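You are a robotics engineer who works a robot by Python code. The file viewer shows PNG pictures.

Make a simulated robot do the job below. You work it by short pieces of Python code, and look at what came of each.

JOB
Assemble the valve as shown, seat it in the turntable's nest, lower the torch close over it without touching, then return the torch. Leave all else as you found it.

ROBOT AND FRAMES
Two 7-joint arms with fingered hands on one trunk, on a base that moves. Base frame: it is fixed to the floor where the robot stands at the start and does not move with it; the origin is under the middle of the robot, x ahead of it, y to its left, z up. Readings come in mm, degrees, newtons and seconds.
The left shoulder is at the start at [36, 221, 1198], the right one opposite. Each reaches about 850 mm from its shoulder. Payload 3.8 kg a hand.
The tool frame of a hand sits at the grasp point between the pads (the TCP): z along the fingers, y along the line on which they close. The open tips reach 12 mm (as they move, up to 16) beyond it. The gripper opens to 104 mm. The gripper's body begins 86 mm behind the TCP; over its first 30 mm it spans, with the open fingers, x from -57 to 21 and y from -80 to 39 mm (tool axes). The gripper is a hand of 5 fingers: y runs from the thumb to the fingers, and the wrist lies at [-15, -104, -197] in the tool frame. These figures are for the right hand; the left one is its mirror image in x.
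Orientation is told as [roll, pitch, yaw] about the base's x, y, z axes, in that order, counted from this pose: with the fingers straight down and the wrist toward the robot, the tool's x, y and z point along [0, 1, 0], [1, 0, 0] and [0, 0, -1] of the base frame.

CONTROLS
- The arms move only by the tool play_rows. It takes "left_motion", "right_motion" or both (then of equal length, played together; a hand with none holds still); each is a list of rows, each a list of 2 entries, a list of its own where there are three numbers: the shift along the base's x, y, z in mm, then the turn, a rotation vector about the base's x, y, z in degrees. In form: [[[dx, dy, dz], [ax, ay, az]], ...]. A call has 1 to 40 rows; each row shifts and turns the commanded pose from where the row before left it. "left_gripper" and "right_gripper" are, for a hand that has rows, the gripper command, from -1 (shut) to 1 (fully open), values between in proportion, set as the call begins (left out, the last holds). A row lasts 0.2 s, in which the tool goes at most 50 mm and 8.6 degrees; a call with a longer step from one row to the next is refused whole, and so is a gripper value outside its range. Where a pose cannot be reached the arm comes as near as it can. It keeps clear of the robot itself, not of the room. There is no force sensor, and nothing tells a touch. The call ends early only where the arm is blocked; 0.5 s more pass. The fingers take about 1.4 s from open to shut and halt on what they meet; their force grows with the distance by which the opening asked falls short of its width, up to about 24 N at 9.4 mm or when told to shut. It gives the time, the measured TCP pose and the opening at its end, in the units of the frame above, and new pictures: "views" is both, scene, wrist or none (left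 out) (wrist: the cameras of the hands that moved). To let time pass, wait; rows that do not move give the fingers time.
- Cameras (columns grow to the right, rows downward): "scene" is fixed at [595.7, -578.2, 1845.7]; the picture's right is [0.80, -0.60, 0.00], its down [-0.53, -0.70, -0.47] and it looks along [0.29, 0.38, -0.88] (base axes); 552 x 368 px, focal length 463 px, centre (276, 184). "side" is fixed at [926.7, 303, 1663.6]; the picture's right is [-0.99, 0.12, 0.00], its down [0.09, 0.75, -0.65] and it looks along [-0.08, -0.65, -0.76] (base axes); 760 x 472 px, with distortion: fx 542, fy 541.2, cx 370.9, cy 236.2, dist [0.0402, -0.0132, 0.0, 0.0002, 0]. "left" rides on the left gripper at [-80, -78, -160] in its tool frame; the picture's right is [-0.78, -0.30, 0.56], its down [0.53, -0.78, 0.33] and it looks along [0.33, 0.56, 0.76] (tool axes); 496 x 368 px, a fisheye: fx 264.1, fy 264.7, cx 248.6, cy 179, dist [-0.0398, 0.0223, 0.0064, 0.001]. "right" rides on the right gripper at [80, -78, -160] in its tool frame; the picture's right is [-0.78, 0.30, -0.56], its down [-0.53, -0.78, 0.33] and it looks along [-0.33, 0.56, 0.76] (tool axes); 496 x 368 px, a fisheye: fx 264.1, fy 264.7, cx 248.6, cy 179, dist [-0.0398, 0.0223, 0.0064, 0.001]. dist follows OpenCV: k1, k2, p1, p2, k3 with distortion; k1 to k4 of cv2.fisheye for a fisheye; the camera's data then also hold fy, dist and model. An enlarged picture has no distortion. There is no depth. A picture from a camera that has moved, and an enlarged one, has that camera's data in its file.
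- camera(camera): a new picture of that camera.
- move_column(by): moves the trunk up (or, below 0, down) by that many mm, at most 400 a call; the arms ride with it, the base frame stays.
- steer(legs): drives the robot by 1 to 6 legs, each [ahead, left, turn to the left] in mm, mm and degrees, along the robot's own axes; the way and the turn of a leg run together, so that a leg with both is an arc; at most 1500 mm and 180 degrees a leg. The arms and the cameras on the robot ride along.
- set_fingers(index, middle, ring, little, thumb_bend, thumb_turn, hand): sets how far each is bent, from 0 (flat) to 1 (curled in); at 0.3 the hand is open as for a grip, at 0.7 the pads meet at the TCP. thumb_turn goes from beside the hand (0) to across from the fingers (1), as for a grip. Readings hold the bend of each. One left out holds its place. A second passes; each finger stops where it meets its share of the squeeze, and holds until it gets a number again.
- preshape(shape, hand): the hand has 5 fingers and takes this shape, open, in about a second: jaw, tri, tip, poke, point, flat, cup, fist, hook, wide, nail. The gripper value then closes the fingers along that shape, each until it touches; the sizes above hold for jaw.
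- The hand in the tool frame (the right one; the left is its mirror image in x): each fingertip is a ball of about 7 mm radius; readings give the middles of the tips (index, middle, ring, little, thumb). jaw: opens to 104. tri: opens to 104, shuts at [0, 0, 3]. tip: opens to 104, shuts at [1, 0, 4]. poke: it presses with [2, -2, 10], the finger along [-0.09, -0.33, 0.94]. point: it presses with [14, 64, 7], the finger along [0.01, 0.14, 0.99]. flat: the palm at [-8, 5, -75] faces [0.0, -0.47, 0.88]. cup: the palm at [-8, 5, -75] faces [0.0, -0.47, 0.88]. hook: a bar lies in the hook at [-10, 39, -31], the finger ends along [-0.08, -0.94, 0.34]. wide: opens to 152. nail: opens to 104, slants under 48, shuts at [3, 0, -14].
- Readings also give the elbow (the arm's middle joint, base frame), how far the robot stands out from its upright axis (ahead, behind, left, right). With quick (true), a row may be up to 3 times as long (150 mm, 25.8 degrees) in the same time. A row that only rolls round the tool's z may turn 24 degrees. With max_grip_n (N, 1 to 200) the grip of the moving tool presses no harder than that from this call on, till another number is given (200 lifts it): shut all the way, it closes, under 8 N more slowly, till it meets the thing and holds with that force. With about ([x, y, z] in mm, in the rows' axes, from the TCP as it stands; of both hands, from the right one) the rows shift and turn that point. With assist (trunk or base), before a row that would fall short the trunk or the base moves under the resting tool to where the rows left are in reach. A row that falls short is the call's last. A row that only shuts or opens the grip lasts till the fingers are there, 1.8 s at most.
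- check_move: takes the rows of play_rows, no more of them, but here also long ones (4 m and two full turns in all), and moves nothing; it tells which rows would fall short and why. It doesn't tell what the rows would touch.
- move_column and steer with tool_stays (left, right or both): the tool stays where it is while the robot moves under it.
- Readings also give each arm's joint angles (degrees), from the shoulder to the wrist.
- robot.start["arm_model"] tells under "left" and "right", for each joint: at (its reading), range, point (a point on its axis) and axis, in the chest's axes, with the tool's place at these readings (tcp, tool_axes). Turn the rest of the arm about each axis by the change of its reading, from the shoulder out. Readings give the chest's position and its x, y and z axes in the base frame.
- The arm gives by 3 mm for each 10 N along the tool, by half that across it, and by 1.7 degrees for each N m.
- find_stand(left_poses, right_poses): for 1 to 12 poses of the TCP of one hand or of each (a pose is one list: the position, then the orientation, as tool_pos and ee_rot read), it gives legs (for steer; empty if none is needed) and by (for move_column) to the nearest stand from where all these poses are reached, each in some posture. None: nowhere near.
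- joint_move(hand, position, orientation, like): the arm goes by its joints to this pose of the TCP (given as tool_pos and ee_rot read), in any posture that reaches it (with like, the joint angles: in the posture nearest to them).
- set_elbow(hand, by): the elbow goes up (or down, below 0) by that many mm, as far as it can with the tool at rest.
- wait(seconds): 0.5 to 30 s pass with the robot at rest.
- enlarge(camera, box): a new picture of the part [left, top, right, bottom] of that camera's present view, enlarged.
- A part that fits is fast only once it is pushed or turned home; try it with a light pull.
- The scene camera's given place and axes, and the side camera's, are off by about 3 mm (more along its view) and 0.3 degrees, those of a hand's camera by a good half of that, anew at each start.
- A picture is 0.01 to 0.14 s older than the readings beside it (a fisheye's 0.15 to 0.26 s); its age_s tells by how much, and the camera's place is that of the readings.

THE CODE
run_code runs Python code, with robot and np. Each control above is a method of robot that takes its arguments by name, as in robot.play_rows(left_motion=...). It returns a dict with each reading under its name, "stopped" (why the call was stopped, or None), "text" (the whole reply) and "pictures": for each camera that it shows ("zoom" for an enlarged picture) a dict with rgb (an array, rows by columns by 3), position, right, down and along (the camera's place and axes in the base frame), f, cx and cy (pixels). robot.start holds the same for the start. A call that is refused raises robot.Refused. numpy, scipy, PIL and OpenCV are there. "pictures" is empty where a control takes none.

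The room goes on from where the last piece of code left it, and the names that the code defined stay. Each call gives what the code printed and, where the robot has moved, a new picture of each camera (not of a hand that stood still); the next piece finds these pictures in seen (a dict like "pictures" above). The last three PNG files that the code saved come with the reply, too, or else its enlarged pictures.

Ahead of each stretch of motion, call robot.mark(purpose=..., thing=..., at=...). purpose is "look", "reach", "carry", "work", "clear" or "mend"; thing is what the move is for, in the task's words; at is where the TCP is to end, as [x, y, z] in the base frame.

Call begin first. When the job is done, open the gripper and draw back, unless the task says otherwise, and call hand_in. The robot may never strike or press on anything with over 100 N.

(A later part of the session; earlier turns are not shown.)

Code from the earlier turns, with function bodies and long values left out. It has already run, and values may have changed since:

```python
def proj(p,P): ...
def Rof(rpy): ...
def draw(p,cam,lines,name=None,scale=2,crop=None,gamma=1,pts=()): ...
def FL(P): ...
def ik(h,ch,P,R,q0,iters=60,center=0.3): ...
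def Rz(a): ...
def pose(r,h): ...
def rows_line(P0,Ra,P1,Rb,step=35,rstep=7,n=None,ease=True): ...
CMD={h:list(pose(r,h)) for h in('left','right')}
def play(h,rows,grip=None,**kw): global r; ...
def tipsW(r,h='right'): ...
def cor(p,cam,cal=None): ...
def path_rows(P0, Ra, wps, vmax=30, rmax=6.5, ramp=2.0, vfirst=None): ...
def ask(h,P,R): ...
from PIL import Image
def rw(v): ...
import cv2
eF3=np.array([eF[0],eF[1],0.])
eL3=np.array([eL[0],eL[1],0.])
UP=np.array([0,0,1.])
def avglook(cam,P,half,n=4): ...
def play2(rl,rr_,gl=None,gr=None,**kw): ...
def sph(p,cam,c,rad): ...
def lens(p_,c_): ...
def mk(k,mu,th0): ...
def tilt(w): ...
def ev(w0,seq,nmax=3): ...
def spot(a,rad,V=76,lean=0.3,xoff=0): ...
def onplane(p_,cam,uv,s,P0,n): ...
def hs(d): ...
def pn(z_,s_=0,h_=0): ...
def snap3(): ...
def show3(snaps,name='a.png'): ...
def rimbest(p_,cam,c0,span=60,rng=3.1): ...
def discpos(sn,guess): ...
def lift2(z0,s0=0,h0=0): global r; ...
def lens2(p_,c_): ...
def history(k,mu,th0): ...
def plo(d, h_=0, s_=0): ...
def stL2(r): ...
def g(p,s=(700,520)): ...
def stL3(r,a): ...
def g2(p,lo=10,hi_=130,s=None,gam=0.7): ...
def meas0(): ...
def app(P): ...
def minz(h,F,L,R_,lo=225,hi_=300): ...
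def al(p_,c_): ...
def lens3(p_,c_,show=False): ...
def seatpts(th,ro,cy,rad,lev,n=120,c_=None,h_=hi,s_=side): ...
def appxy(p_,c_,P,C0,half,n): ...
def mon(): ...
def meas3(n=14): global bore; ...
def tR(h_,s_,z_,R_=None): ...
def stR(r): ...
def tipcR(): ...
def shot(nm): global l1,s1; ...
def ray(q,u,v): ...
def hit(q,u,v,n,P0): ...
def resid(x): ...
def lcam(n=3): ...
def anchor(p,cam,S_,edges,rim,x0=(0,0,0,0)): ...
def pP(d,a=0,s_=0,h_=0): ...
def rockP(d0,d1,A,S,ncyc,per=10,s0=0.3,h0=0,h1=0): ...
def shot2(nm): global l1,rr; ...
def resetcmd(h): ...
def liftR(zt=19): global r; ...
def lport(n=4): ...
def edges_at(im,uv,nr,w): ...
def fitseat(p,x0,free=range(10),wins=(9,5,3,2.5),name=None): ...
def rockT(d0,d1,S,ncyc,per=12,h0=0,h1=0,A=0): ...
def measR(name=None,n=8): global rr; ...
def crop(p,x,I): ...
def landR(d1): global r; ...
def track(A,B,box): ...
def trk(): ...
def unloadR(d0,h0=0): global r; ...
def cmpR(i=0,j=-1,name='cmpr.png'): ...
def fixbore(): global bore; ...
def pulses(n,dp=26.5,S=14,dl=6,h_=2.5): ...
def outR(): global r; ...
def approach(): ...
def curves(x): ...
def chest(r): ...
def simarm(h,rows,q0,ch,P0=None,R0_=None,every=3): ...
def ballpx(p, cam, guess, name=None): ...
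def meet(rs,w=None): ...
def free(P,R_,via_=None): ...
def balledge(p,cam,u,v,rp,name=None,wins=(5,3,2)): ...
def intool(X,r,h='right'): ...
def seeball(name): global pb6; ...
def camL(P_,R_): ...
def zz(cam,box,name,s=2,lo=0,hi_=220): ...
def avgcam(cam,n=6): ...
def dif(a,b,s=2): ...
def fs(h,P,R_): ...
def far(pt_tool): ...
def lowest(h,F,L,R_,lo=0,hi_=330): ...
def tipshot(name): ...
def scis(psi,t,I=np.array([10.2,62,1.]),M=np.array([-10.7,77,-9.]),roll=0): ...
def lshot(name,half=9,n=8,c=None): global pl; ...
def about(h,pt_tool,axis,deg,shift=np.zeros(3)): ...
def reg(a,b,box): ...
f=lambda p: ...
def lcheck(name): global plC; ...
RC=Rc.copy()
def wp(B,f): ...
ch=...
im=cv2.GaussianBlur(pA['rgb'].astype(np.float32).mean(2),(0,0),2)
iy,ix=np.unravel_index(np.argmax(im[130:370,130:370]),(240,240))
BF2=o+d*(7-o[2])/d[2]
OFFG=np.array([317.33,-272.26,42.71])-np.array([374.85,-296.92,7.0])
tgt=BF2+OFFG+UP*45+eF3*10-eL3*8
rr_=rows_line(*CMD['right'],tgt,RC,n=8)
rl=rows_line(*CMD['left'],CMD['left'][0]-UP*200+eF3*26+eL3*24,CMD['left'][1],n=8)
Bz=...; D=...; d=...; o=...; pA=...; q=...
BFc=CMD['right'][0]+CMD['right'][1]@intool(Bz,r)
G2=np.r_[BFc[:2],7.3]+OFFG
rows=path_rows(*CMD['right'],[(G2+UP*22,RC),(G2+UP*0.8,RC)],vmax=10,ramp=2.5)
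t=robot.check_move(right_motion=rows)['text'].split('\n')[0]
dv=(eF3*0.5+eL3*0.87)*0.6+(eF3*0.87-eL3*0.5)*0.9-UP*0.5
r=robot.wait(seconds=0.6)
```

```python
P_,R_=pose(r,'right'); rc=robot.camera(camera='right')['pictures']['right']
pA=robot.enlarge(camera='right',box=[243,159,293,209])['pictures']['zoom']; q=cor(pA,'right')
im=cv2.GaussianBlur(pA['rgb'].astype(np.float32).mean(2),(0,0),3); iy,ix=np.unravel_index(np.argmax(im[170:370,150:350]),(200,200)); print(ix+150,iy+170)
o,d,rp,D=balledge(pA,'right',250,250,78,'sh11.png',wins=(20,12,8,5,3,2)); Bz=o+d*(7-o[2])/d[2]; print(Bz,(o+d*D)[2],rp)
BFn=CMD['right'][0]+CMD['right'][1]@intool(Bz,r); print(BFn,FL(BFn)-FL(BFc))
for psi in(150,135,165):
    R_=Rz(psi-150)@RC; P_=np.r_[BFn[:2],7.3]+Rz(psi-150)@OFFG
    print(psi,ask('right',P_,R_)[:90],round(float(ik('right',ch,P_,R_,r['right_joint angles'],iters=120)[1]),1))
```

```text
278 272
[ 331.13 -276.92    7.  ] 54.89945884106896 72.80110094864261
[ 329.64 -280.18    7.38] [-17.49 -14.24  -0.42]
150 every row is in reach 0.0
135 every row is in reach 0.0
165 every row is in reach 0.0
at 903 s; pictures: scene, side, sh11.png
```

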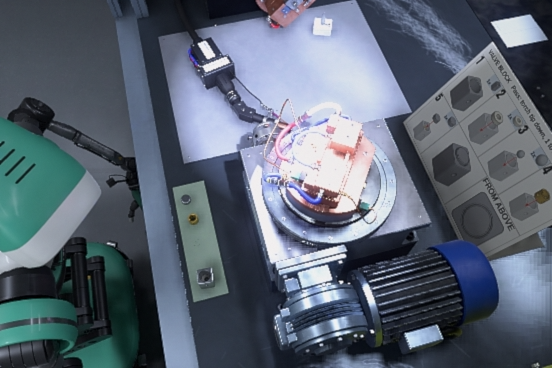

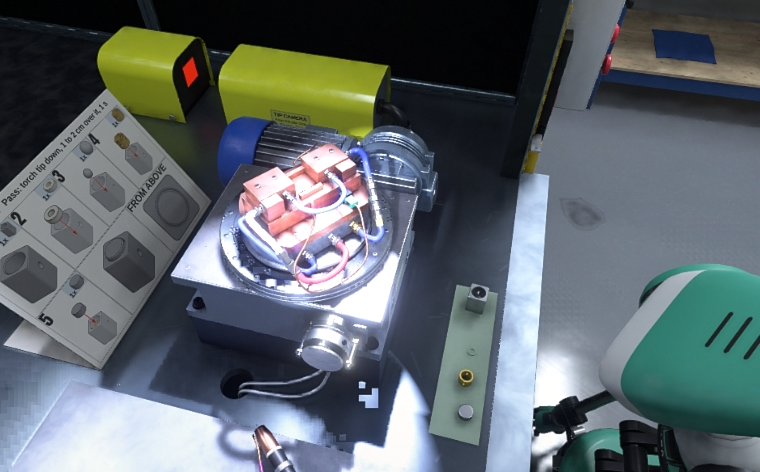

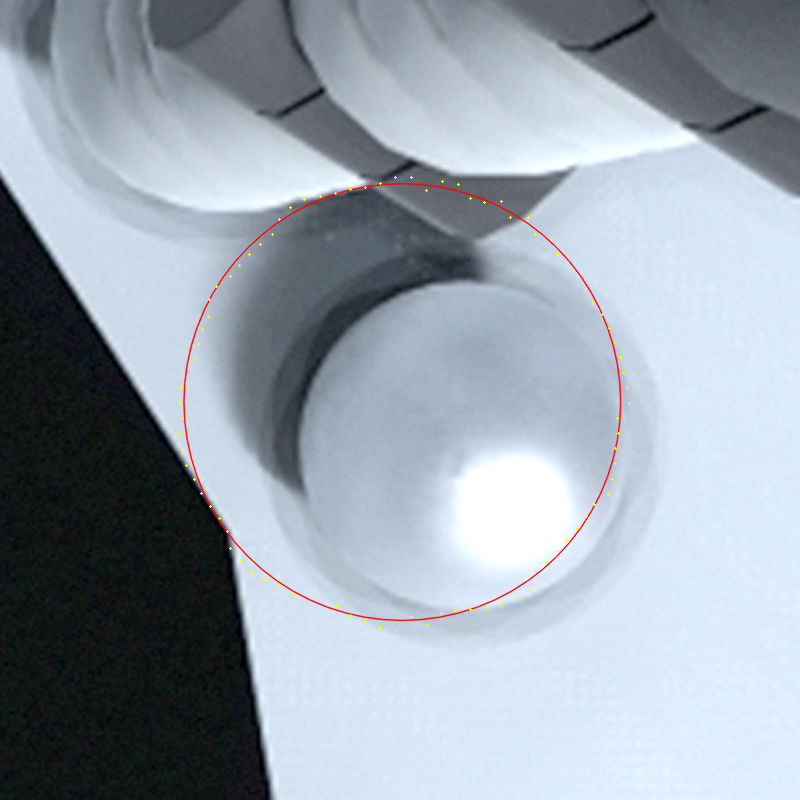

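```python
u0,v0=proj(cor(pA,'right'),Bz)[0]
o,d,rp,D=balledge(pA,'right',u0-0.5+21,v0-0.5+13.7,54,'sh11.png',wins=(4,3,2)); Bz=o+d*(7-o[2])/d[2]; print(Bz,(o+d*D)[2],rp)
BFc=CMD['right'][0]+CMD['right'][1]@intool(Bz,r); print(BFc)
G2=np.r_[BFc[:2],7.3]+OFFG
r=play('right',path_rows(*CMD['right'],[(CMD['right'][0]+UP*22,RC),(G2+UP*45+eF3*8-eL3*6,RC)],vmax=16),max_grip_n=24)
r=robot.preshape(shape='wide',hand='right'); r=robot.set_fingers(hand='right',index=0.29,thumb_bend=0.35); r=robot.wait(seconds=1.0); print(r['right_fingertips'])
pA=avglook('right',Bz,30,8); q=cor(pA,'right'); u,v=proj(q,Bz)[0]
o,d,rp,D=balledge(pA,'right',u-0.5,v-0.5,7*q['f']/np.linalg.norm(Bz-q['position']),'sh12.png',wins=(8,6,4,3,2))
Bz=o+d*(7-o[2])/d[2]; print('ball',Bz,'size z',(o+d*D)[2]); BFc2=CMD['right'][0]+CMD['right'][1]@intool(Bz,r); print(BFc2)
```

```text
[ 330.26 -280.79    7.  ] 8.404040373665111 54.70215948494059
[ 328.76 -284.05    7.38]
t 904.4 stop None | cmd [ 276.41 -267.95   88.01] [-13.9  31.5 -21. ] | read [ 276.4 -268.3   87.7] [-13.9, 31.7, -21.0] gap 98.9
 tips [[5.9, 59.7, 1.9], [-12.2, 78.1, -4.2], [-27.3, 84.4, -17.1], [-45.9, 78.1, -37.8], [-15.9, -50.6, 1.4]] q [3.7, 16.6, -11.2, 59.1, -7.0, -26.6, 15.9]
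[[5.6, 61.8, 1.9], [-11.4, 83.3, -12.5], [-27.3, 84.4, -17.1], [-46.4, 76.6, -36.8], [-16.8, -51.2, 1.3]]
ball [ 328.81 -280.32    7.  ] size z 7.316985446911758
[ 329.1  -280.16    7.71]
at 908 s; pictures: scene, right, side, sh11.png, sh12.png
```

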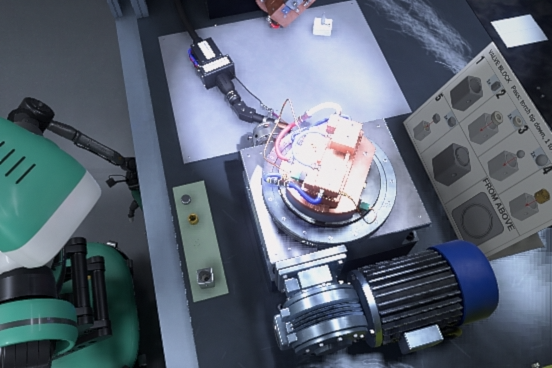

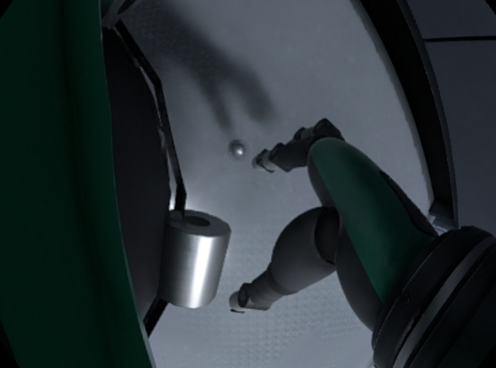

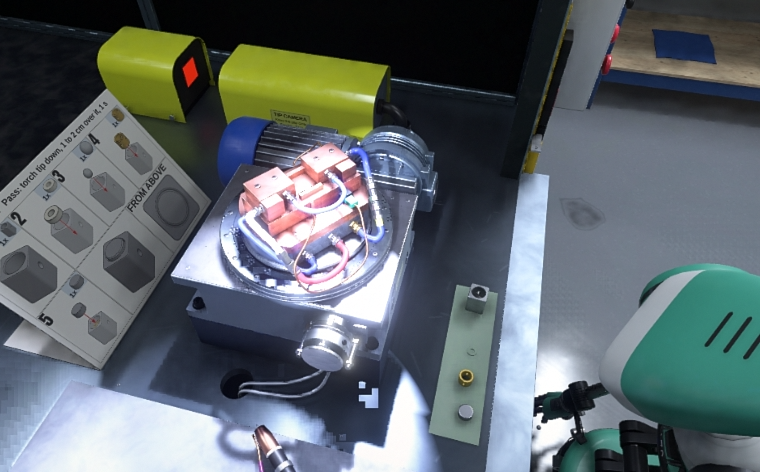

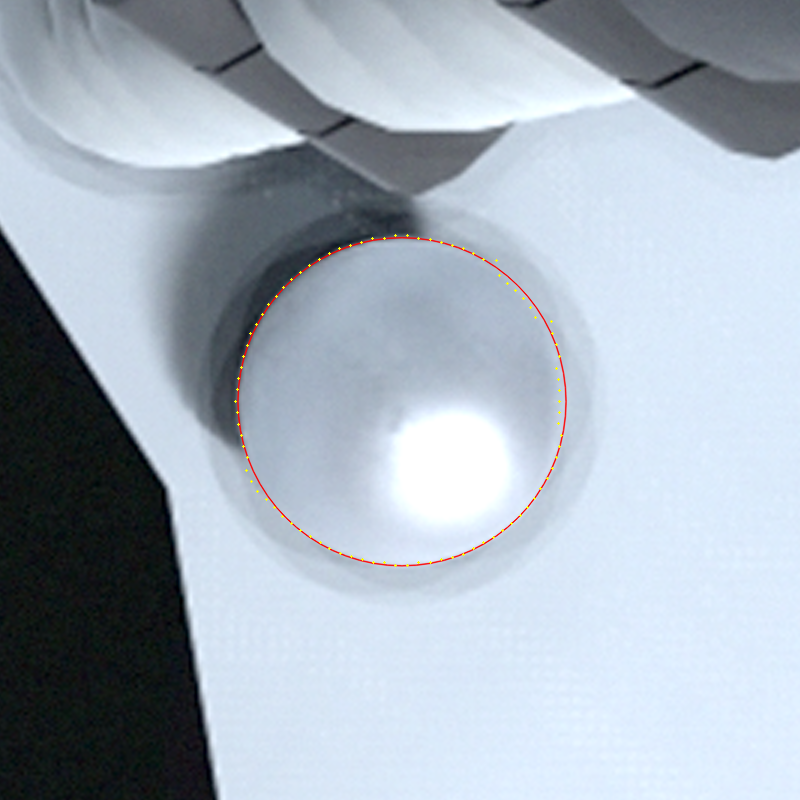

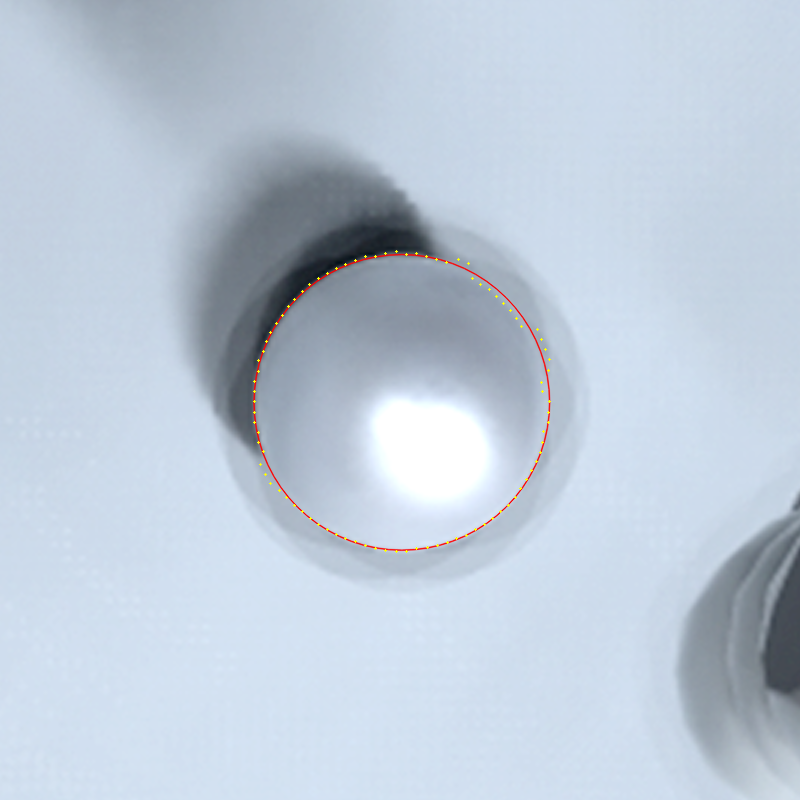

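```python
BFc=np.r_[(BFc2[:2]+Bz[:2])/2,7.3]; G2=BFc+OFFG
rows=path_rows(*CMD['right'],[(G2+UP*28,RC),(G2+UP*16,RC)],vmax=10,ramp=2)
r=play('right',rows,max_grip_n=5); r=robot.wait(seconds=0.5); print(r['right_tool_pos'],np.array(r['right_tool_pos'])-CMD['right'][0])
pB=avglook('right',Bz,30,8); tw=tipsW(r); draw(pB,'right',[sph(pB,'right',Bz,7),sph(pB,'right',tw[0],7)],name='sh13.png',scale=2.4,gamma=0.6)
lshot('l18.png')
```

```text
t 909.2 stop None | cmd [ 271.43 -255.58   59.01] [-13.9  31.5 -21. ] | read [ 270.6 -252.3   58.1] [-14.0, 31.6, -21.1] gap 107.8
 tips [[5.6, 61.8, 1.9], [-11.4, 83.3, -12.5], [-27.3, 84.4, -17.1], [-46.4, 76.6, -36.8], [-12.7, -60.3, -1.2]] q [10.4, 11.7, -9.7, 44.3, -14.5, -19.2, 18.9]
[270.5, -252.2, 58.2] [-0.93  3.38 -0.81]
at 910 s; pictures: scene, right, side, sh13.png, l18.png
```

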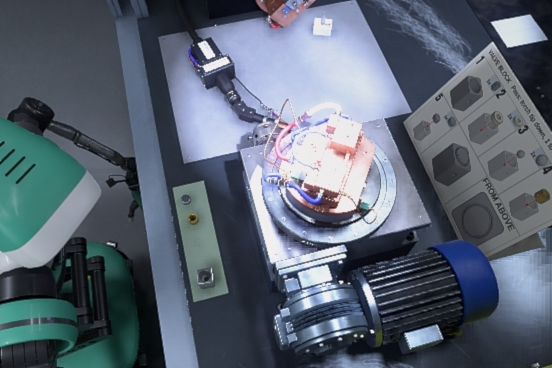

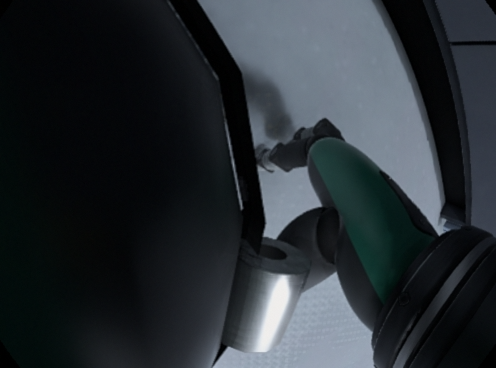

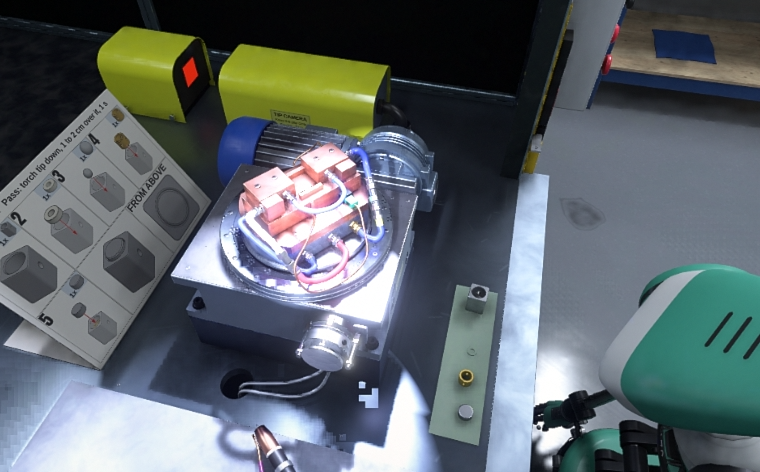

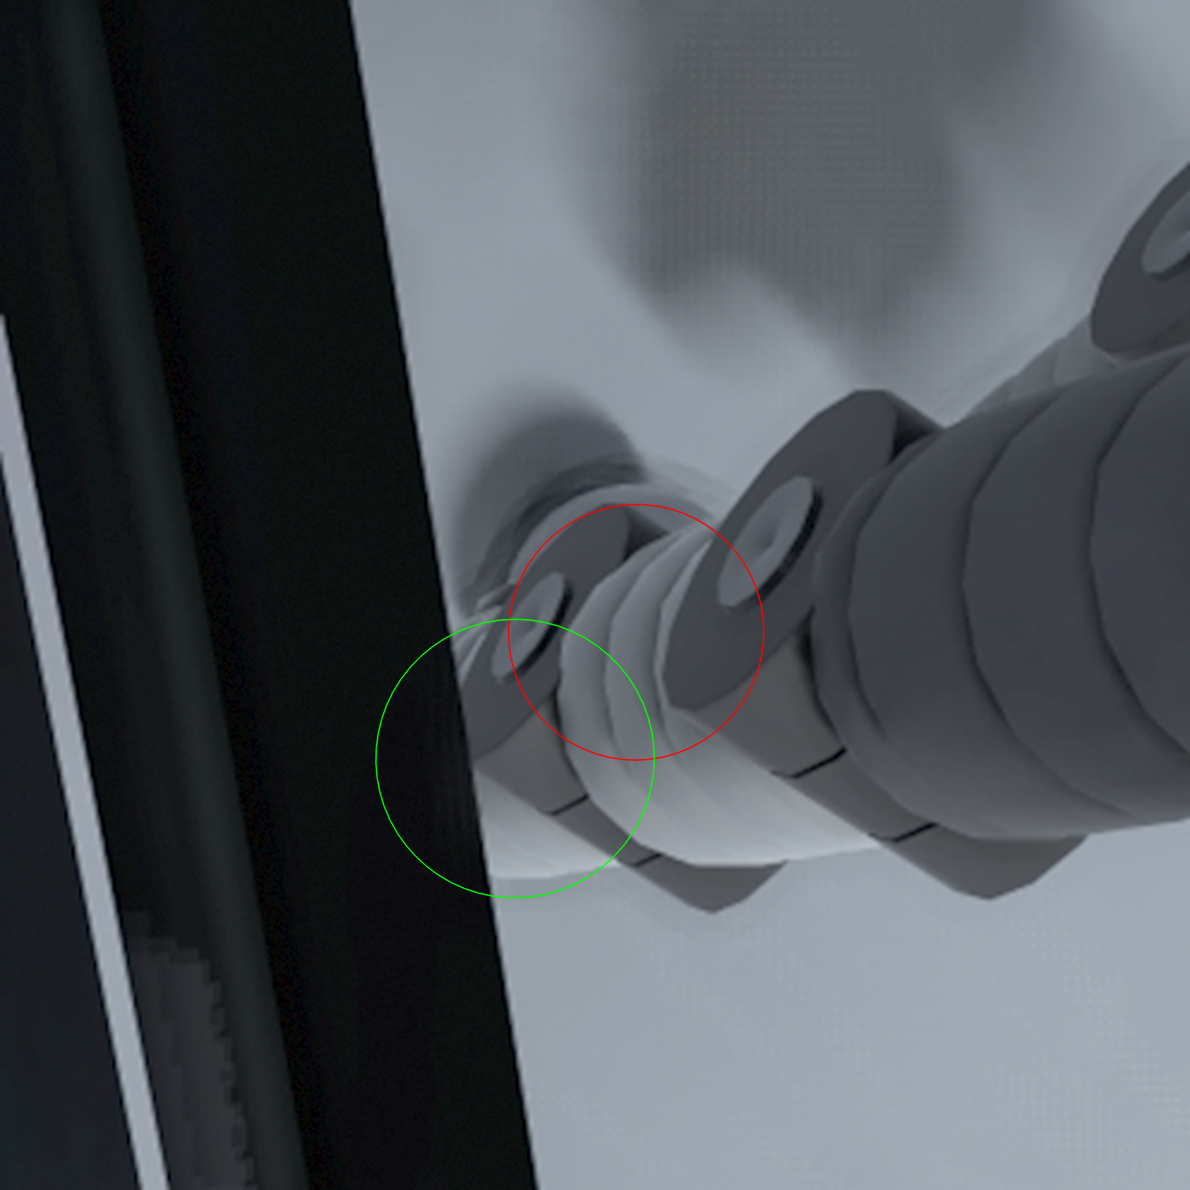

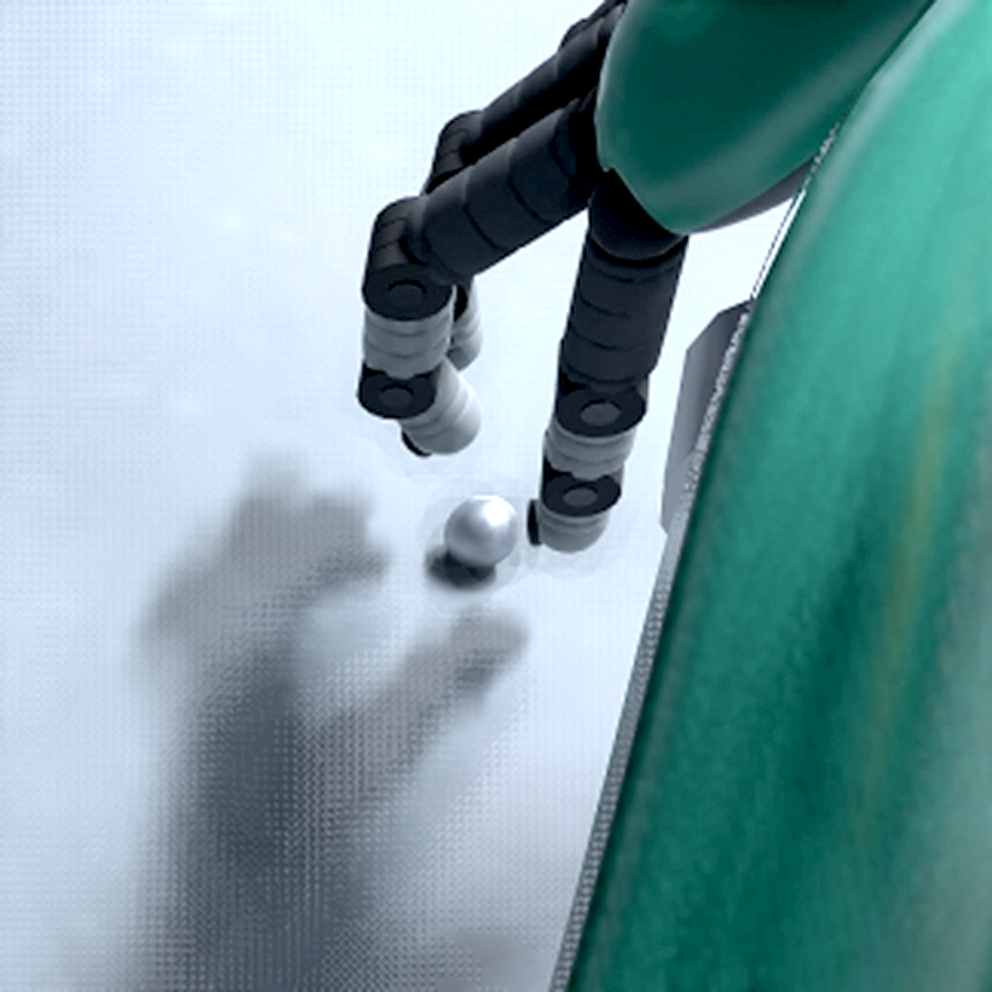

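```python
q=cor(pB,'right'); u,v=proj(q,Bz)[0]; pxmm=q['f']/np.linalg.norm(Bz-q['position'])
o,d=ray(q,u-8/2.4,v-21/2.4); Bn=o+d*(7-o[2])/d[2]; print('ball now',Bn)
P_,R_=pose(r,'right')
Iw=tipsW(r)[0]; u,v=proj(q,Iw)[0]; o,d=ray(q,u,v-20/2.4); Iw=o+d*np.linalg.norm(Iw-o); It=R_.T@(Iw-P_); print('index',It)
Mt=np.array([-11.1,80.5,-8.2]); dW=R_@(Mt-It); dW[2]=0; dW/=np.linalg.norm(dW); cW=np.cross(UP,dW)   # cW: toward the back of the fingers
print(FL(dW),FL(cW))
want=Iw+dW*14.9+cW*1.0; corr=np.r_[(Bn-want)[:2],0]; print('correction',corr,'index height',Iw[2])
# what the first, good pinch had
I1=np.array([318.1,-273.1,43.4])+Rof([-12.3,33.2,-20.2])@np.array([5.8,60.7,1.6]); M1=np.array([318.1,-273.1,43.4])+Rof([-12.3,33.2,-20.2])@np.array([-11.2,79.8,-7]); d1=M1-I1; d1[2]=0; d1/=np.linalg.norm(d1); b1=np.array([374.85,-296.92,7])-I1; print('first time: along',b1@d1,'cross',b1@np.cross(UP,d1),'z',I1[2])
dz=7.9-Iw[2]
rows=[rw(corr*0.6+UP*dz*0.2),rw(corr*0.4+UP*dz*0.3),rw(UP*dz*0.3),rw(UP*dz*0.14),rw(UP*dz*0.06)]
t=robot.check_move(right_motion=rows)['text'].split('\n')[0]; print(t)
if 'every row' in t:
    r=play('right',rows); r=robot.wait(seconds=0.5); P2,R2=pose(r,'right'); I2=P2+R2@It; print('now: along',(Bn-I2)@dW,'cross',(Bn-I2)@cW,'z',I2[2]); lshot('l19.png')
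```

```text
ball now [ 329.69 -279.32    7.  ]
index [ 6.16 62.55  1.52]
[ 0.85 -0.53  0.  ] [ 0.53  0.85 -0.  ]
correction [-0.69 -2.3   0.  ] index height 22.90166266665284
first time: along 14.657014751324747 cross -0.06632156737278447 z 7.820935238585278
every row is in reach
t 910.9 stop None | cmd [ 270.75 -257.88   44.01] [-13.9  31.5 -21. ] | read [ 270.3 -255.    43. ] [-14.0, 31.6, -21.1] gap 106.4
 tips [[5.6, 61.8, 1.9], [-11.4, 83.3, -12.5], [-27.3, 84.4, -17.1], [-46.4, 76.6, -36.8], [-16.5, -57.5, -0.1]] q [16.4, 9.7, -7.7, 32.6, -19.6, -13.6, 20.9]
now: along 14.330722444030066 cross 1.0630190946870242 z 7.601662666652828
at 911 s; pictures: scene, right, side, l19.png
```

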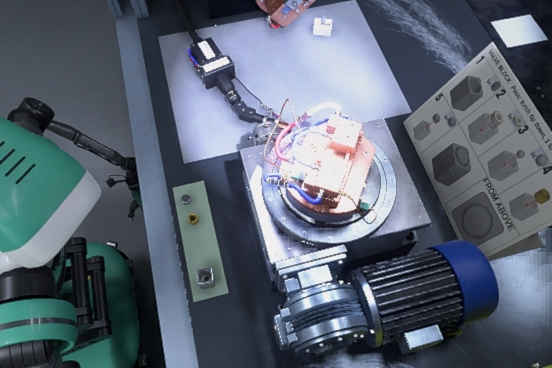

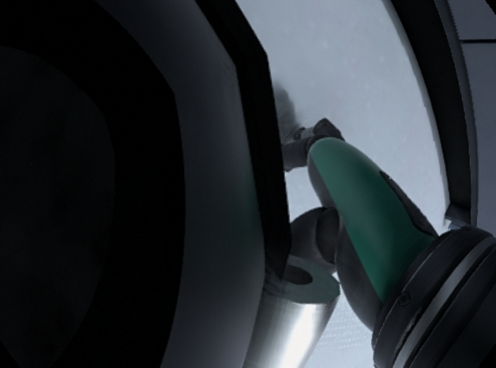

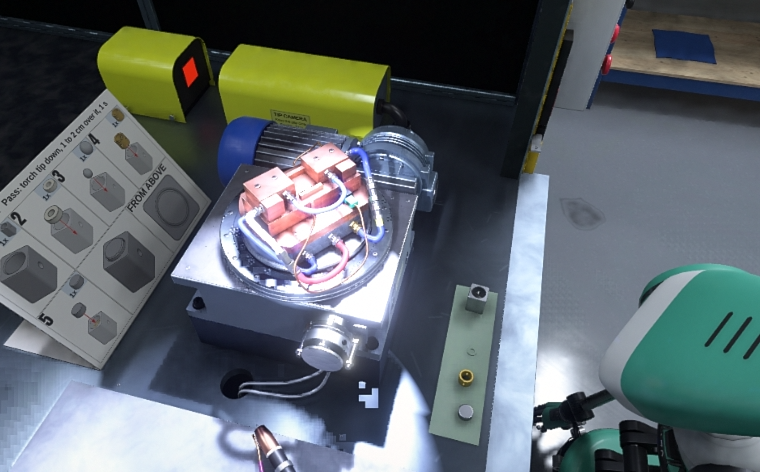

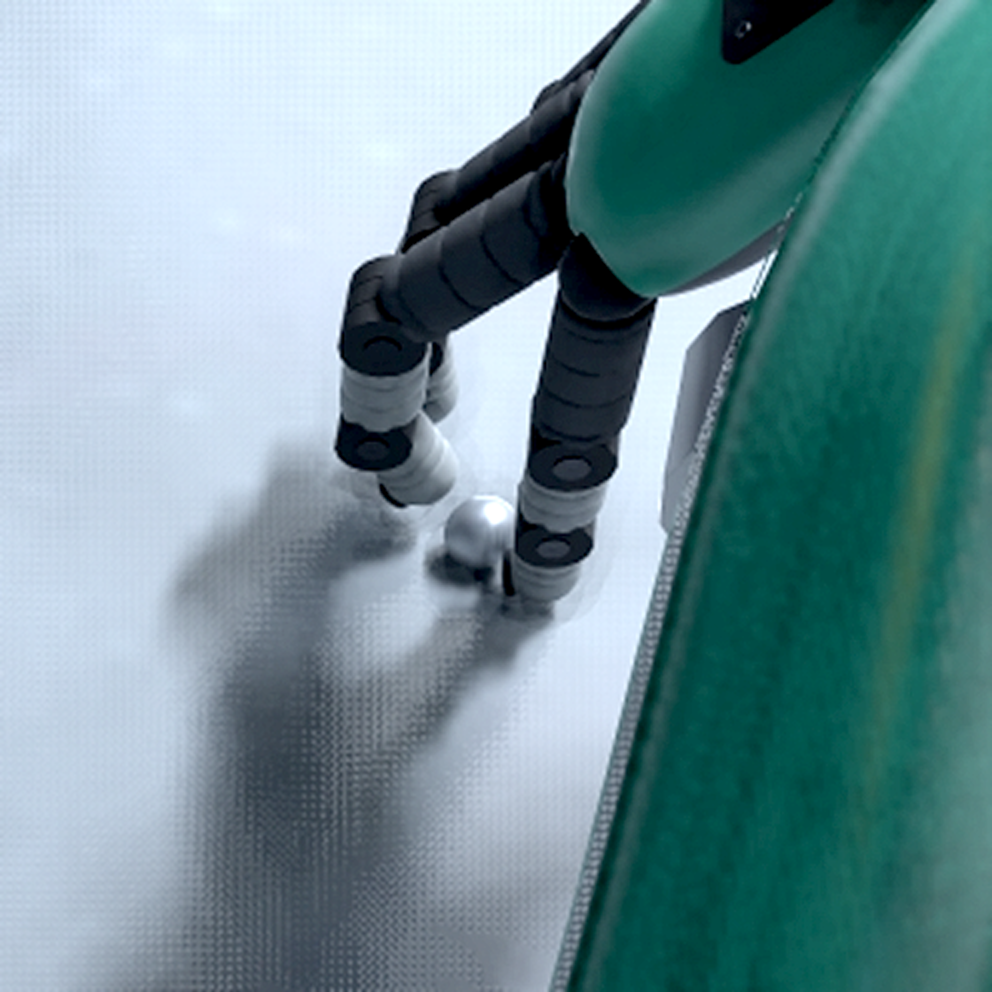

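```python
r=play('right',[rw(cW*0.5-UP*0.4)])
r=robot.set_fingers(hand='right',middle=0.28); r=robot.wait(seconds=1.0); print(r['right_fingertips'][:2],r['right_bend'],r['right_tool_pos'],np.linalg.norm(np.subtract(*r['right_fingertips'][:2])))
lshot('l20.png')
```

```text
t 911.7 stop None | cmd [ 271.15 -257.59   43.61] [-13.9  31.5 -21. ] | read [ 270.4 -255.    42.8] [-14.0, 31.6, -21.1] gap 106.4
 tips [[5.6, 61.8, 1.9], [-11.4, 83.3, -12.5], [-27.3, 84.4, -17.1], [-46.4, 76.6, -36.8], [-16.5, -57.5, -0.1]] q [16.5, 9.7, -7.6, 32.4, -19.8, -13.5, 21.1]
[[6.4, 59.6, 1.5], [-11.4, 80.4, -7.3]] [0.29, 0.18, 0.13, 0.0, 0.29, 1.0] [271.2, -255.7, 43.2] 28.756216719172226
at 914 s; pictures: scene, side, l20.png
```

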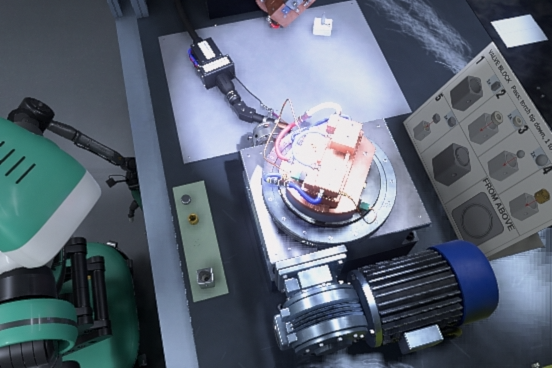

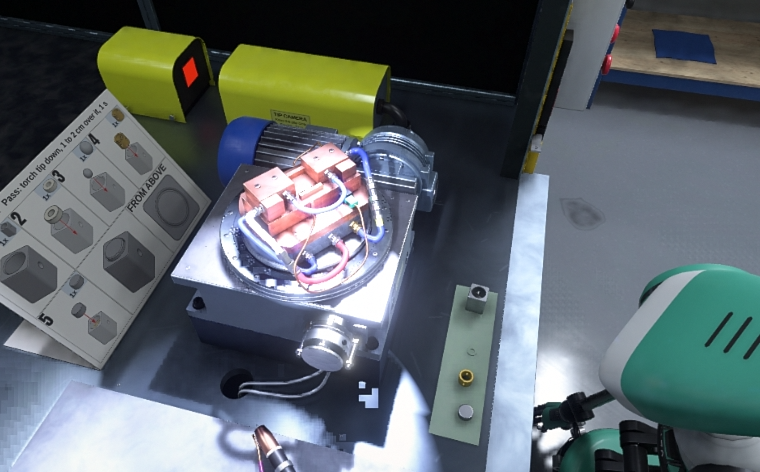

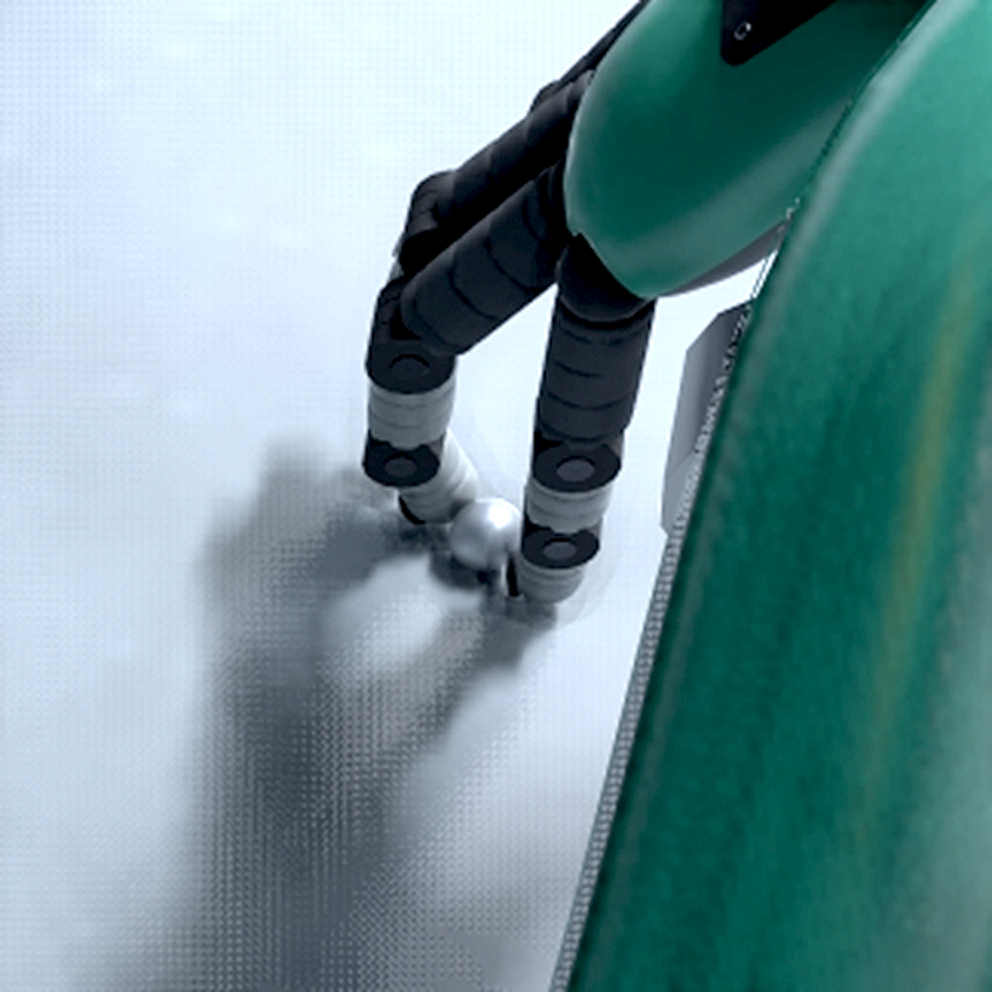

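```python
r=play('right',[rw(UP*0.2)],max_grip_n=10)
r=robot.set_fingers(hand='right',middle=0.28); r=robot.wait(seconds=0.5); print(r['right_fingertips'][:2],r['right_bend'],r['right_tool_pos'],np.linalg.norm(np.subtract(*r['right_fingertips'][:2])))
lshot('l21.png')
```

```text
t 914.8 stop None | cmd [ 271.15 -257.59   43.81] [-13.9  31.5 -21. ] | read [ 271.1 -255.6   43.3] [-13.8, 31.5, -21.0] gap 103.2
 tips [[7.8, 61.0, 1.9], [-11.0, 81.1, -6.2], [-27.3, 84.4, -17.1], [-46.4, 76.6, -36.8], [-16.8, -53.3, -0.2]] q [16.4, 9.6, -7.5, 32.6, -20.1, -13.3, 21.2]
[[6.3, 60.5, 2.2], [-11.6, 79.9, -5.0]] [0.28, 0.18, 0.13, 0.0, 0.33, 1.0] [271.9, -256.2, 43.2] 27.360738294132346
at 917 s; pictures: scene, side, l21.png
```

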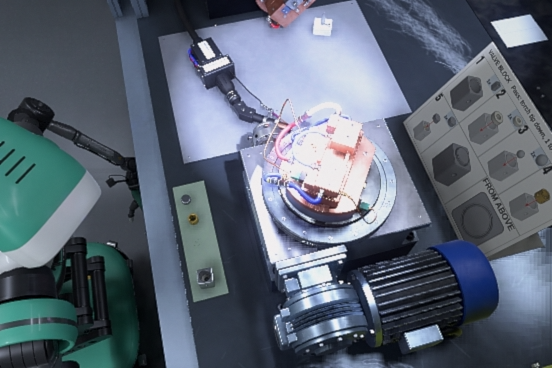

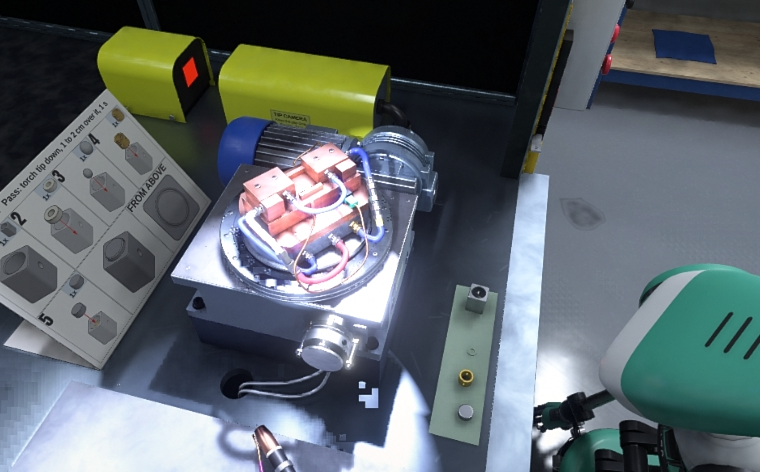

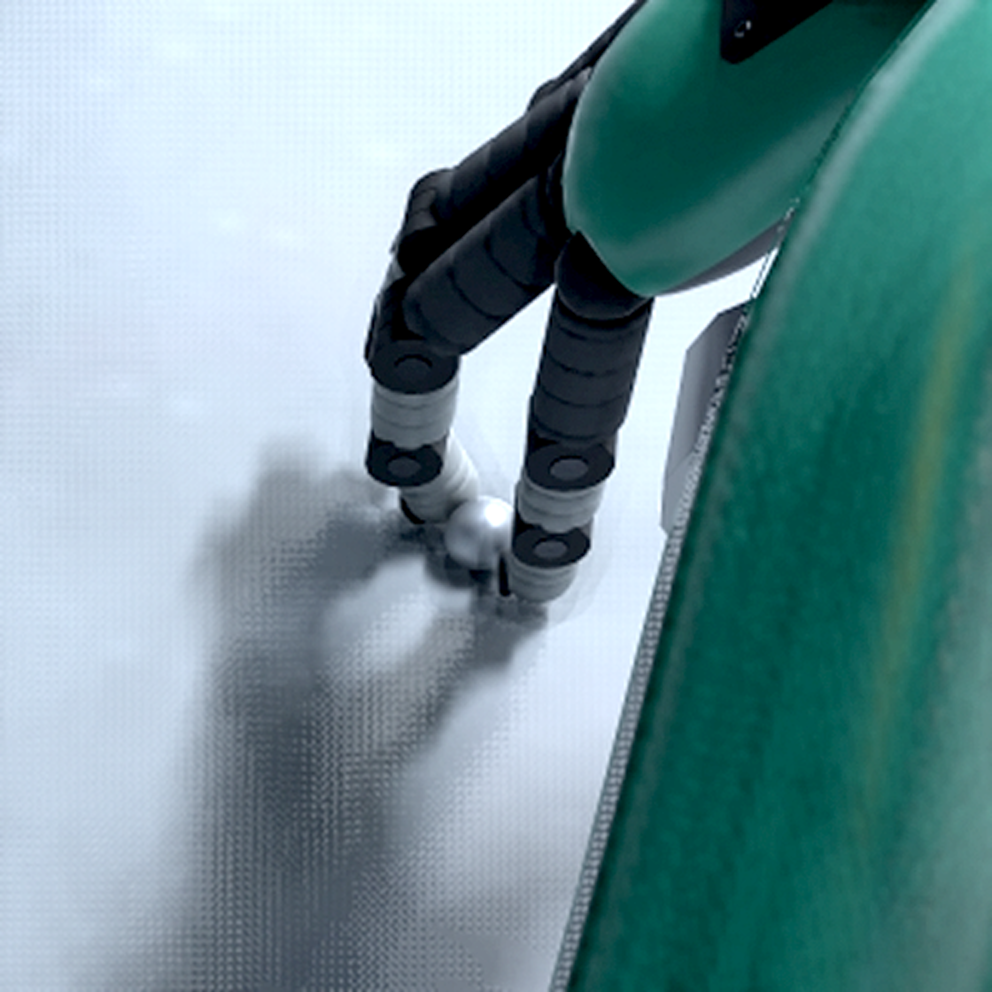

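```python
r=play('right',[rw([0,0,z]) for z in(0.6,0.8,1.2,1.8,2.5,3,2.1)]); r=robot.wait(seconds=0.6); print(r['right_fingertips'][:2],np.linalg.norm(np.subtract(*r['right_fingertips'][:2])),r['right_bend'])
lcheck('l22.png'); Image.fromarray(g2(plC,10,130,2)).save('l23.png')
```

```text
t 919.1 stop None | cmd [ 271.15 -257.59   55.81] [-13.9  31.5 -21. ] | read [ 270.4 -256.8   55.4] [-13.9, 31.6, -21.2] gap 99.5
 tips [[6.2, 56.6, 3.4], [-10.7, 78.6, -4.8], [-27.3, 84.4, -17.1], [-46.4, 76.6, -36.8], [-17.3, -55.7, 0.0]] q [11.5, 11.7, -9.6, 42.3, -14.5, -18.2, 18.7]
[[6.4, 59.4, 1.8], [-10.7, 78.6, -4.8]] 26.544490953868372 [0.29, 0.19, 0.13, 0.0, 0.33, 1.0]
match 0.75 -3 14
at 920 s; pictures: scene, right, side, l22.png, l23.png
```

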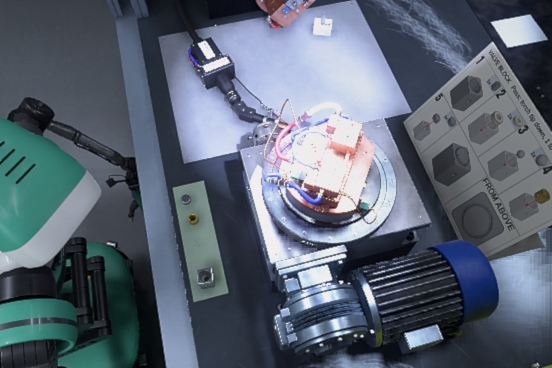

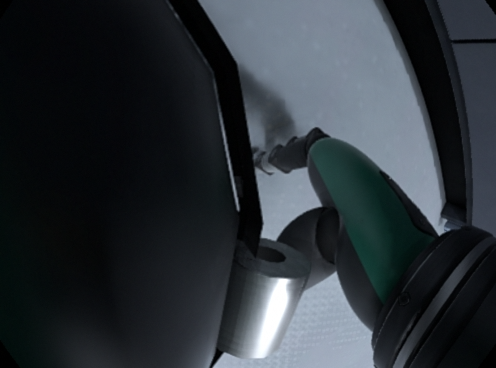

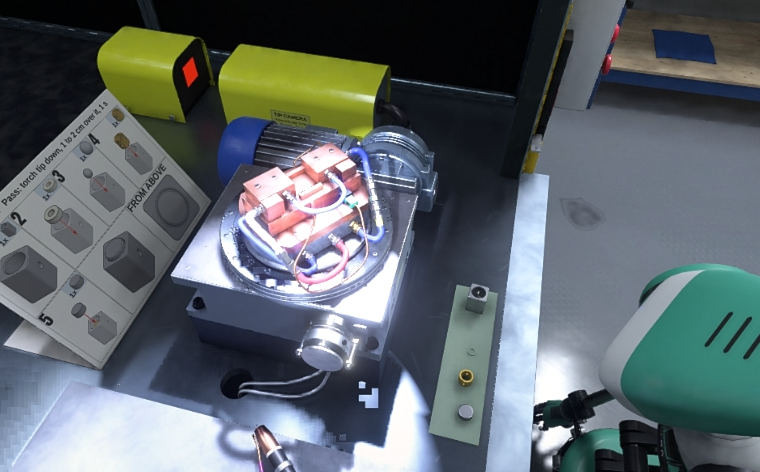

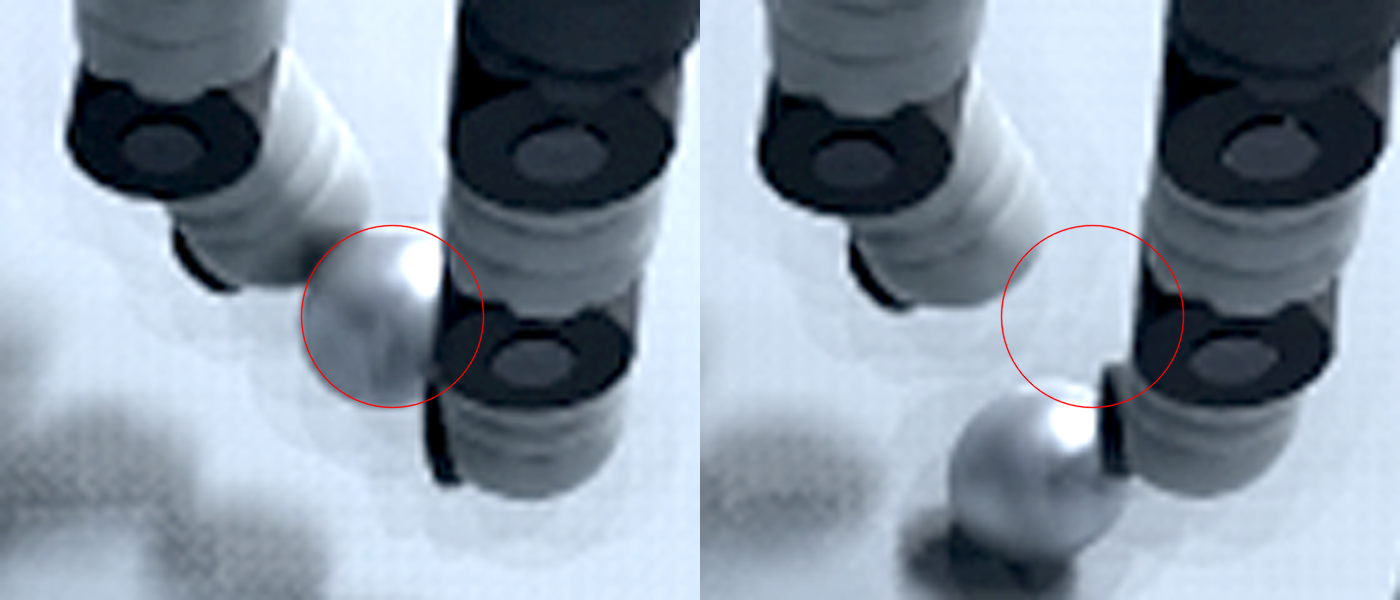

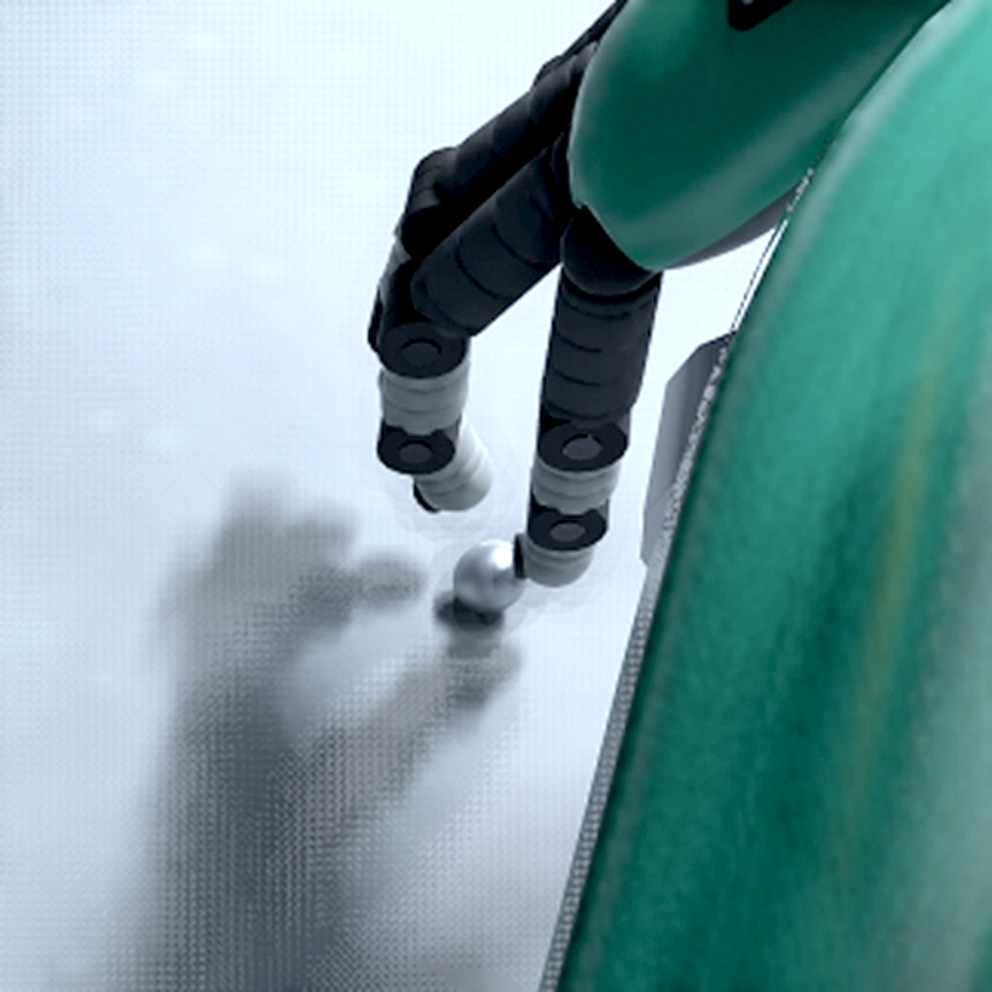

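```python
print(r['text'])
a=robot.camera(camera='right')['pictures']['right']['rgb']; b=robot.camera(camera='left')['pictures']['left']['rgb']
Image.fromarray(np.hstack([a,b])).resize((1984,736)).save('c5_both.png')
```

```text
clock: 919.7
left_tool_pos: [602.8, 222.6, 330.4]
left_ee_rot: [-35.1, 0.0, -70.0]
left_finger_gap: 64.3
left_shape: tri
left_bend: [0.45, 0.46, 0.95, 0.96, 0.45, 0.99]
left_fingertips: [[-8.8, 38.8, 3.8], [9.5, 39.5, 4.0], [25.2, -6.7, -55.3], [37.0, -8.6, -62.4], [0.1, -39.6, 2.8]]
left_joint angles: [8.2, 62.9, -29.3, 95.2, -60.4, 44.2, 114.0]
left_elbow: [517.0, 509.6, 726.7]
right_tool_pos: [270.5, -256.9, 55.3]
right_ee_rot: [-13.9, 31.6, -21.2]
right_finger_gap: 103.4
right_shape: fingers
right_bend: [0.29, 0.19, 0.13, 0.0, 0.33, 1.0]
right_fingertips: [[6.4, 59.4, 1.8], [-10.7, 78.6, -4.8], [-27.3, 84.4, -17.1], [-46.4, 76.6, -36.8], [-17.3, -55.7, 0.0]]
right_joint angles: [11.5, 11.7, -9.6, 42.2, -14.5, -18.2, 18.7]
right_elbow: [209.7, -176.9, 590.2]
trunk travel left (down, up): [0.0, 456.0]
robot x, y, heading: [232.5, 111.3, -21.5]
stands out: [396.0, 350.0, 548.0, 371.0]
chest position: [342.1, 69.3, 891.5]
chest axes: [[0.8001, -0.3137, -0.5113], [0.365, 0.931, -0.0001], [0.476, -0.1866, 0.8594]]
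at 920 s; pictures: c5_both.png
```

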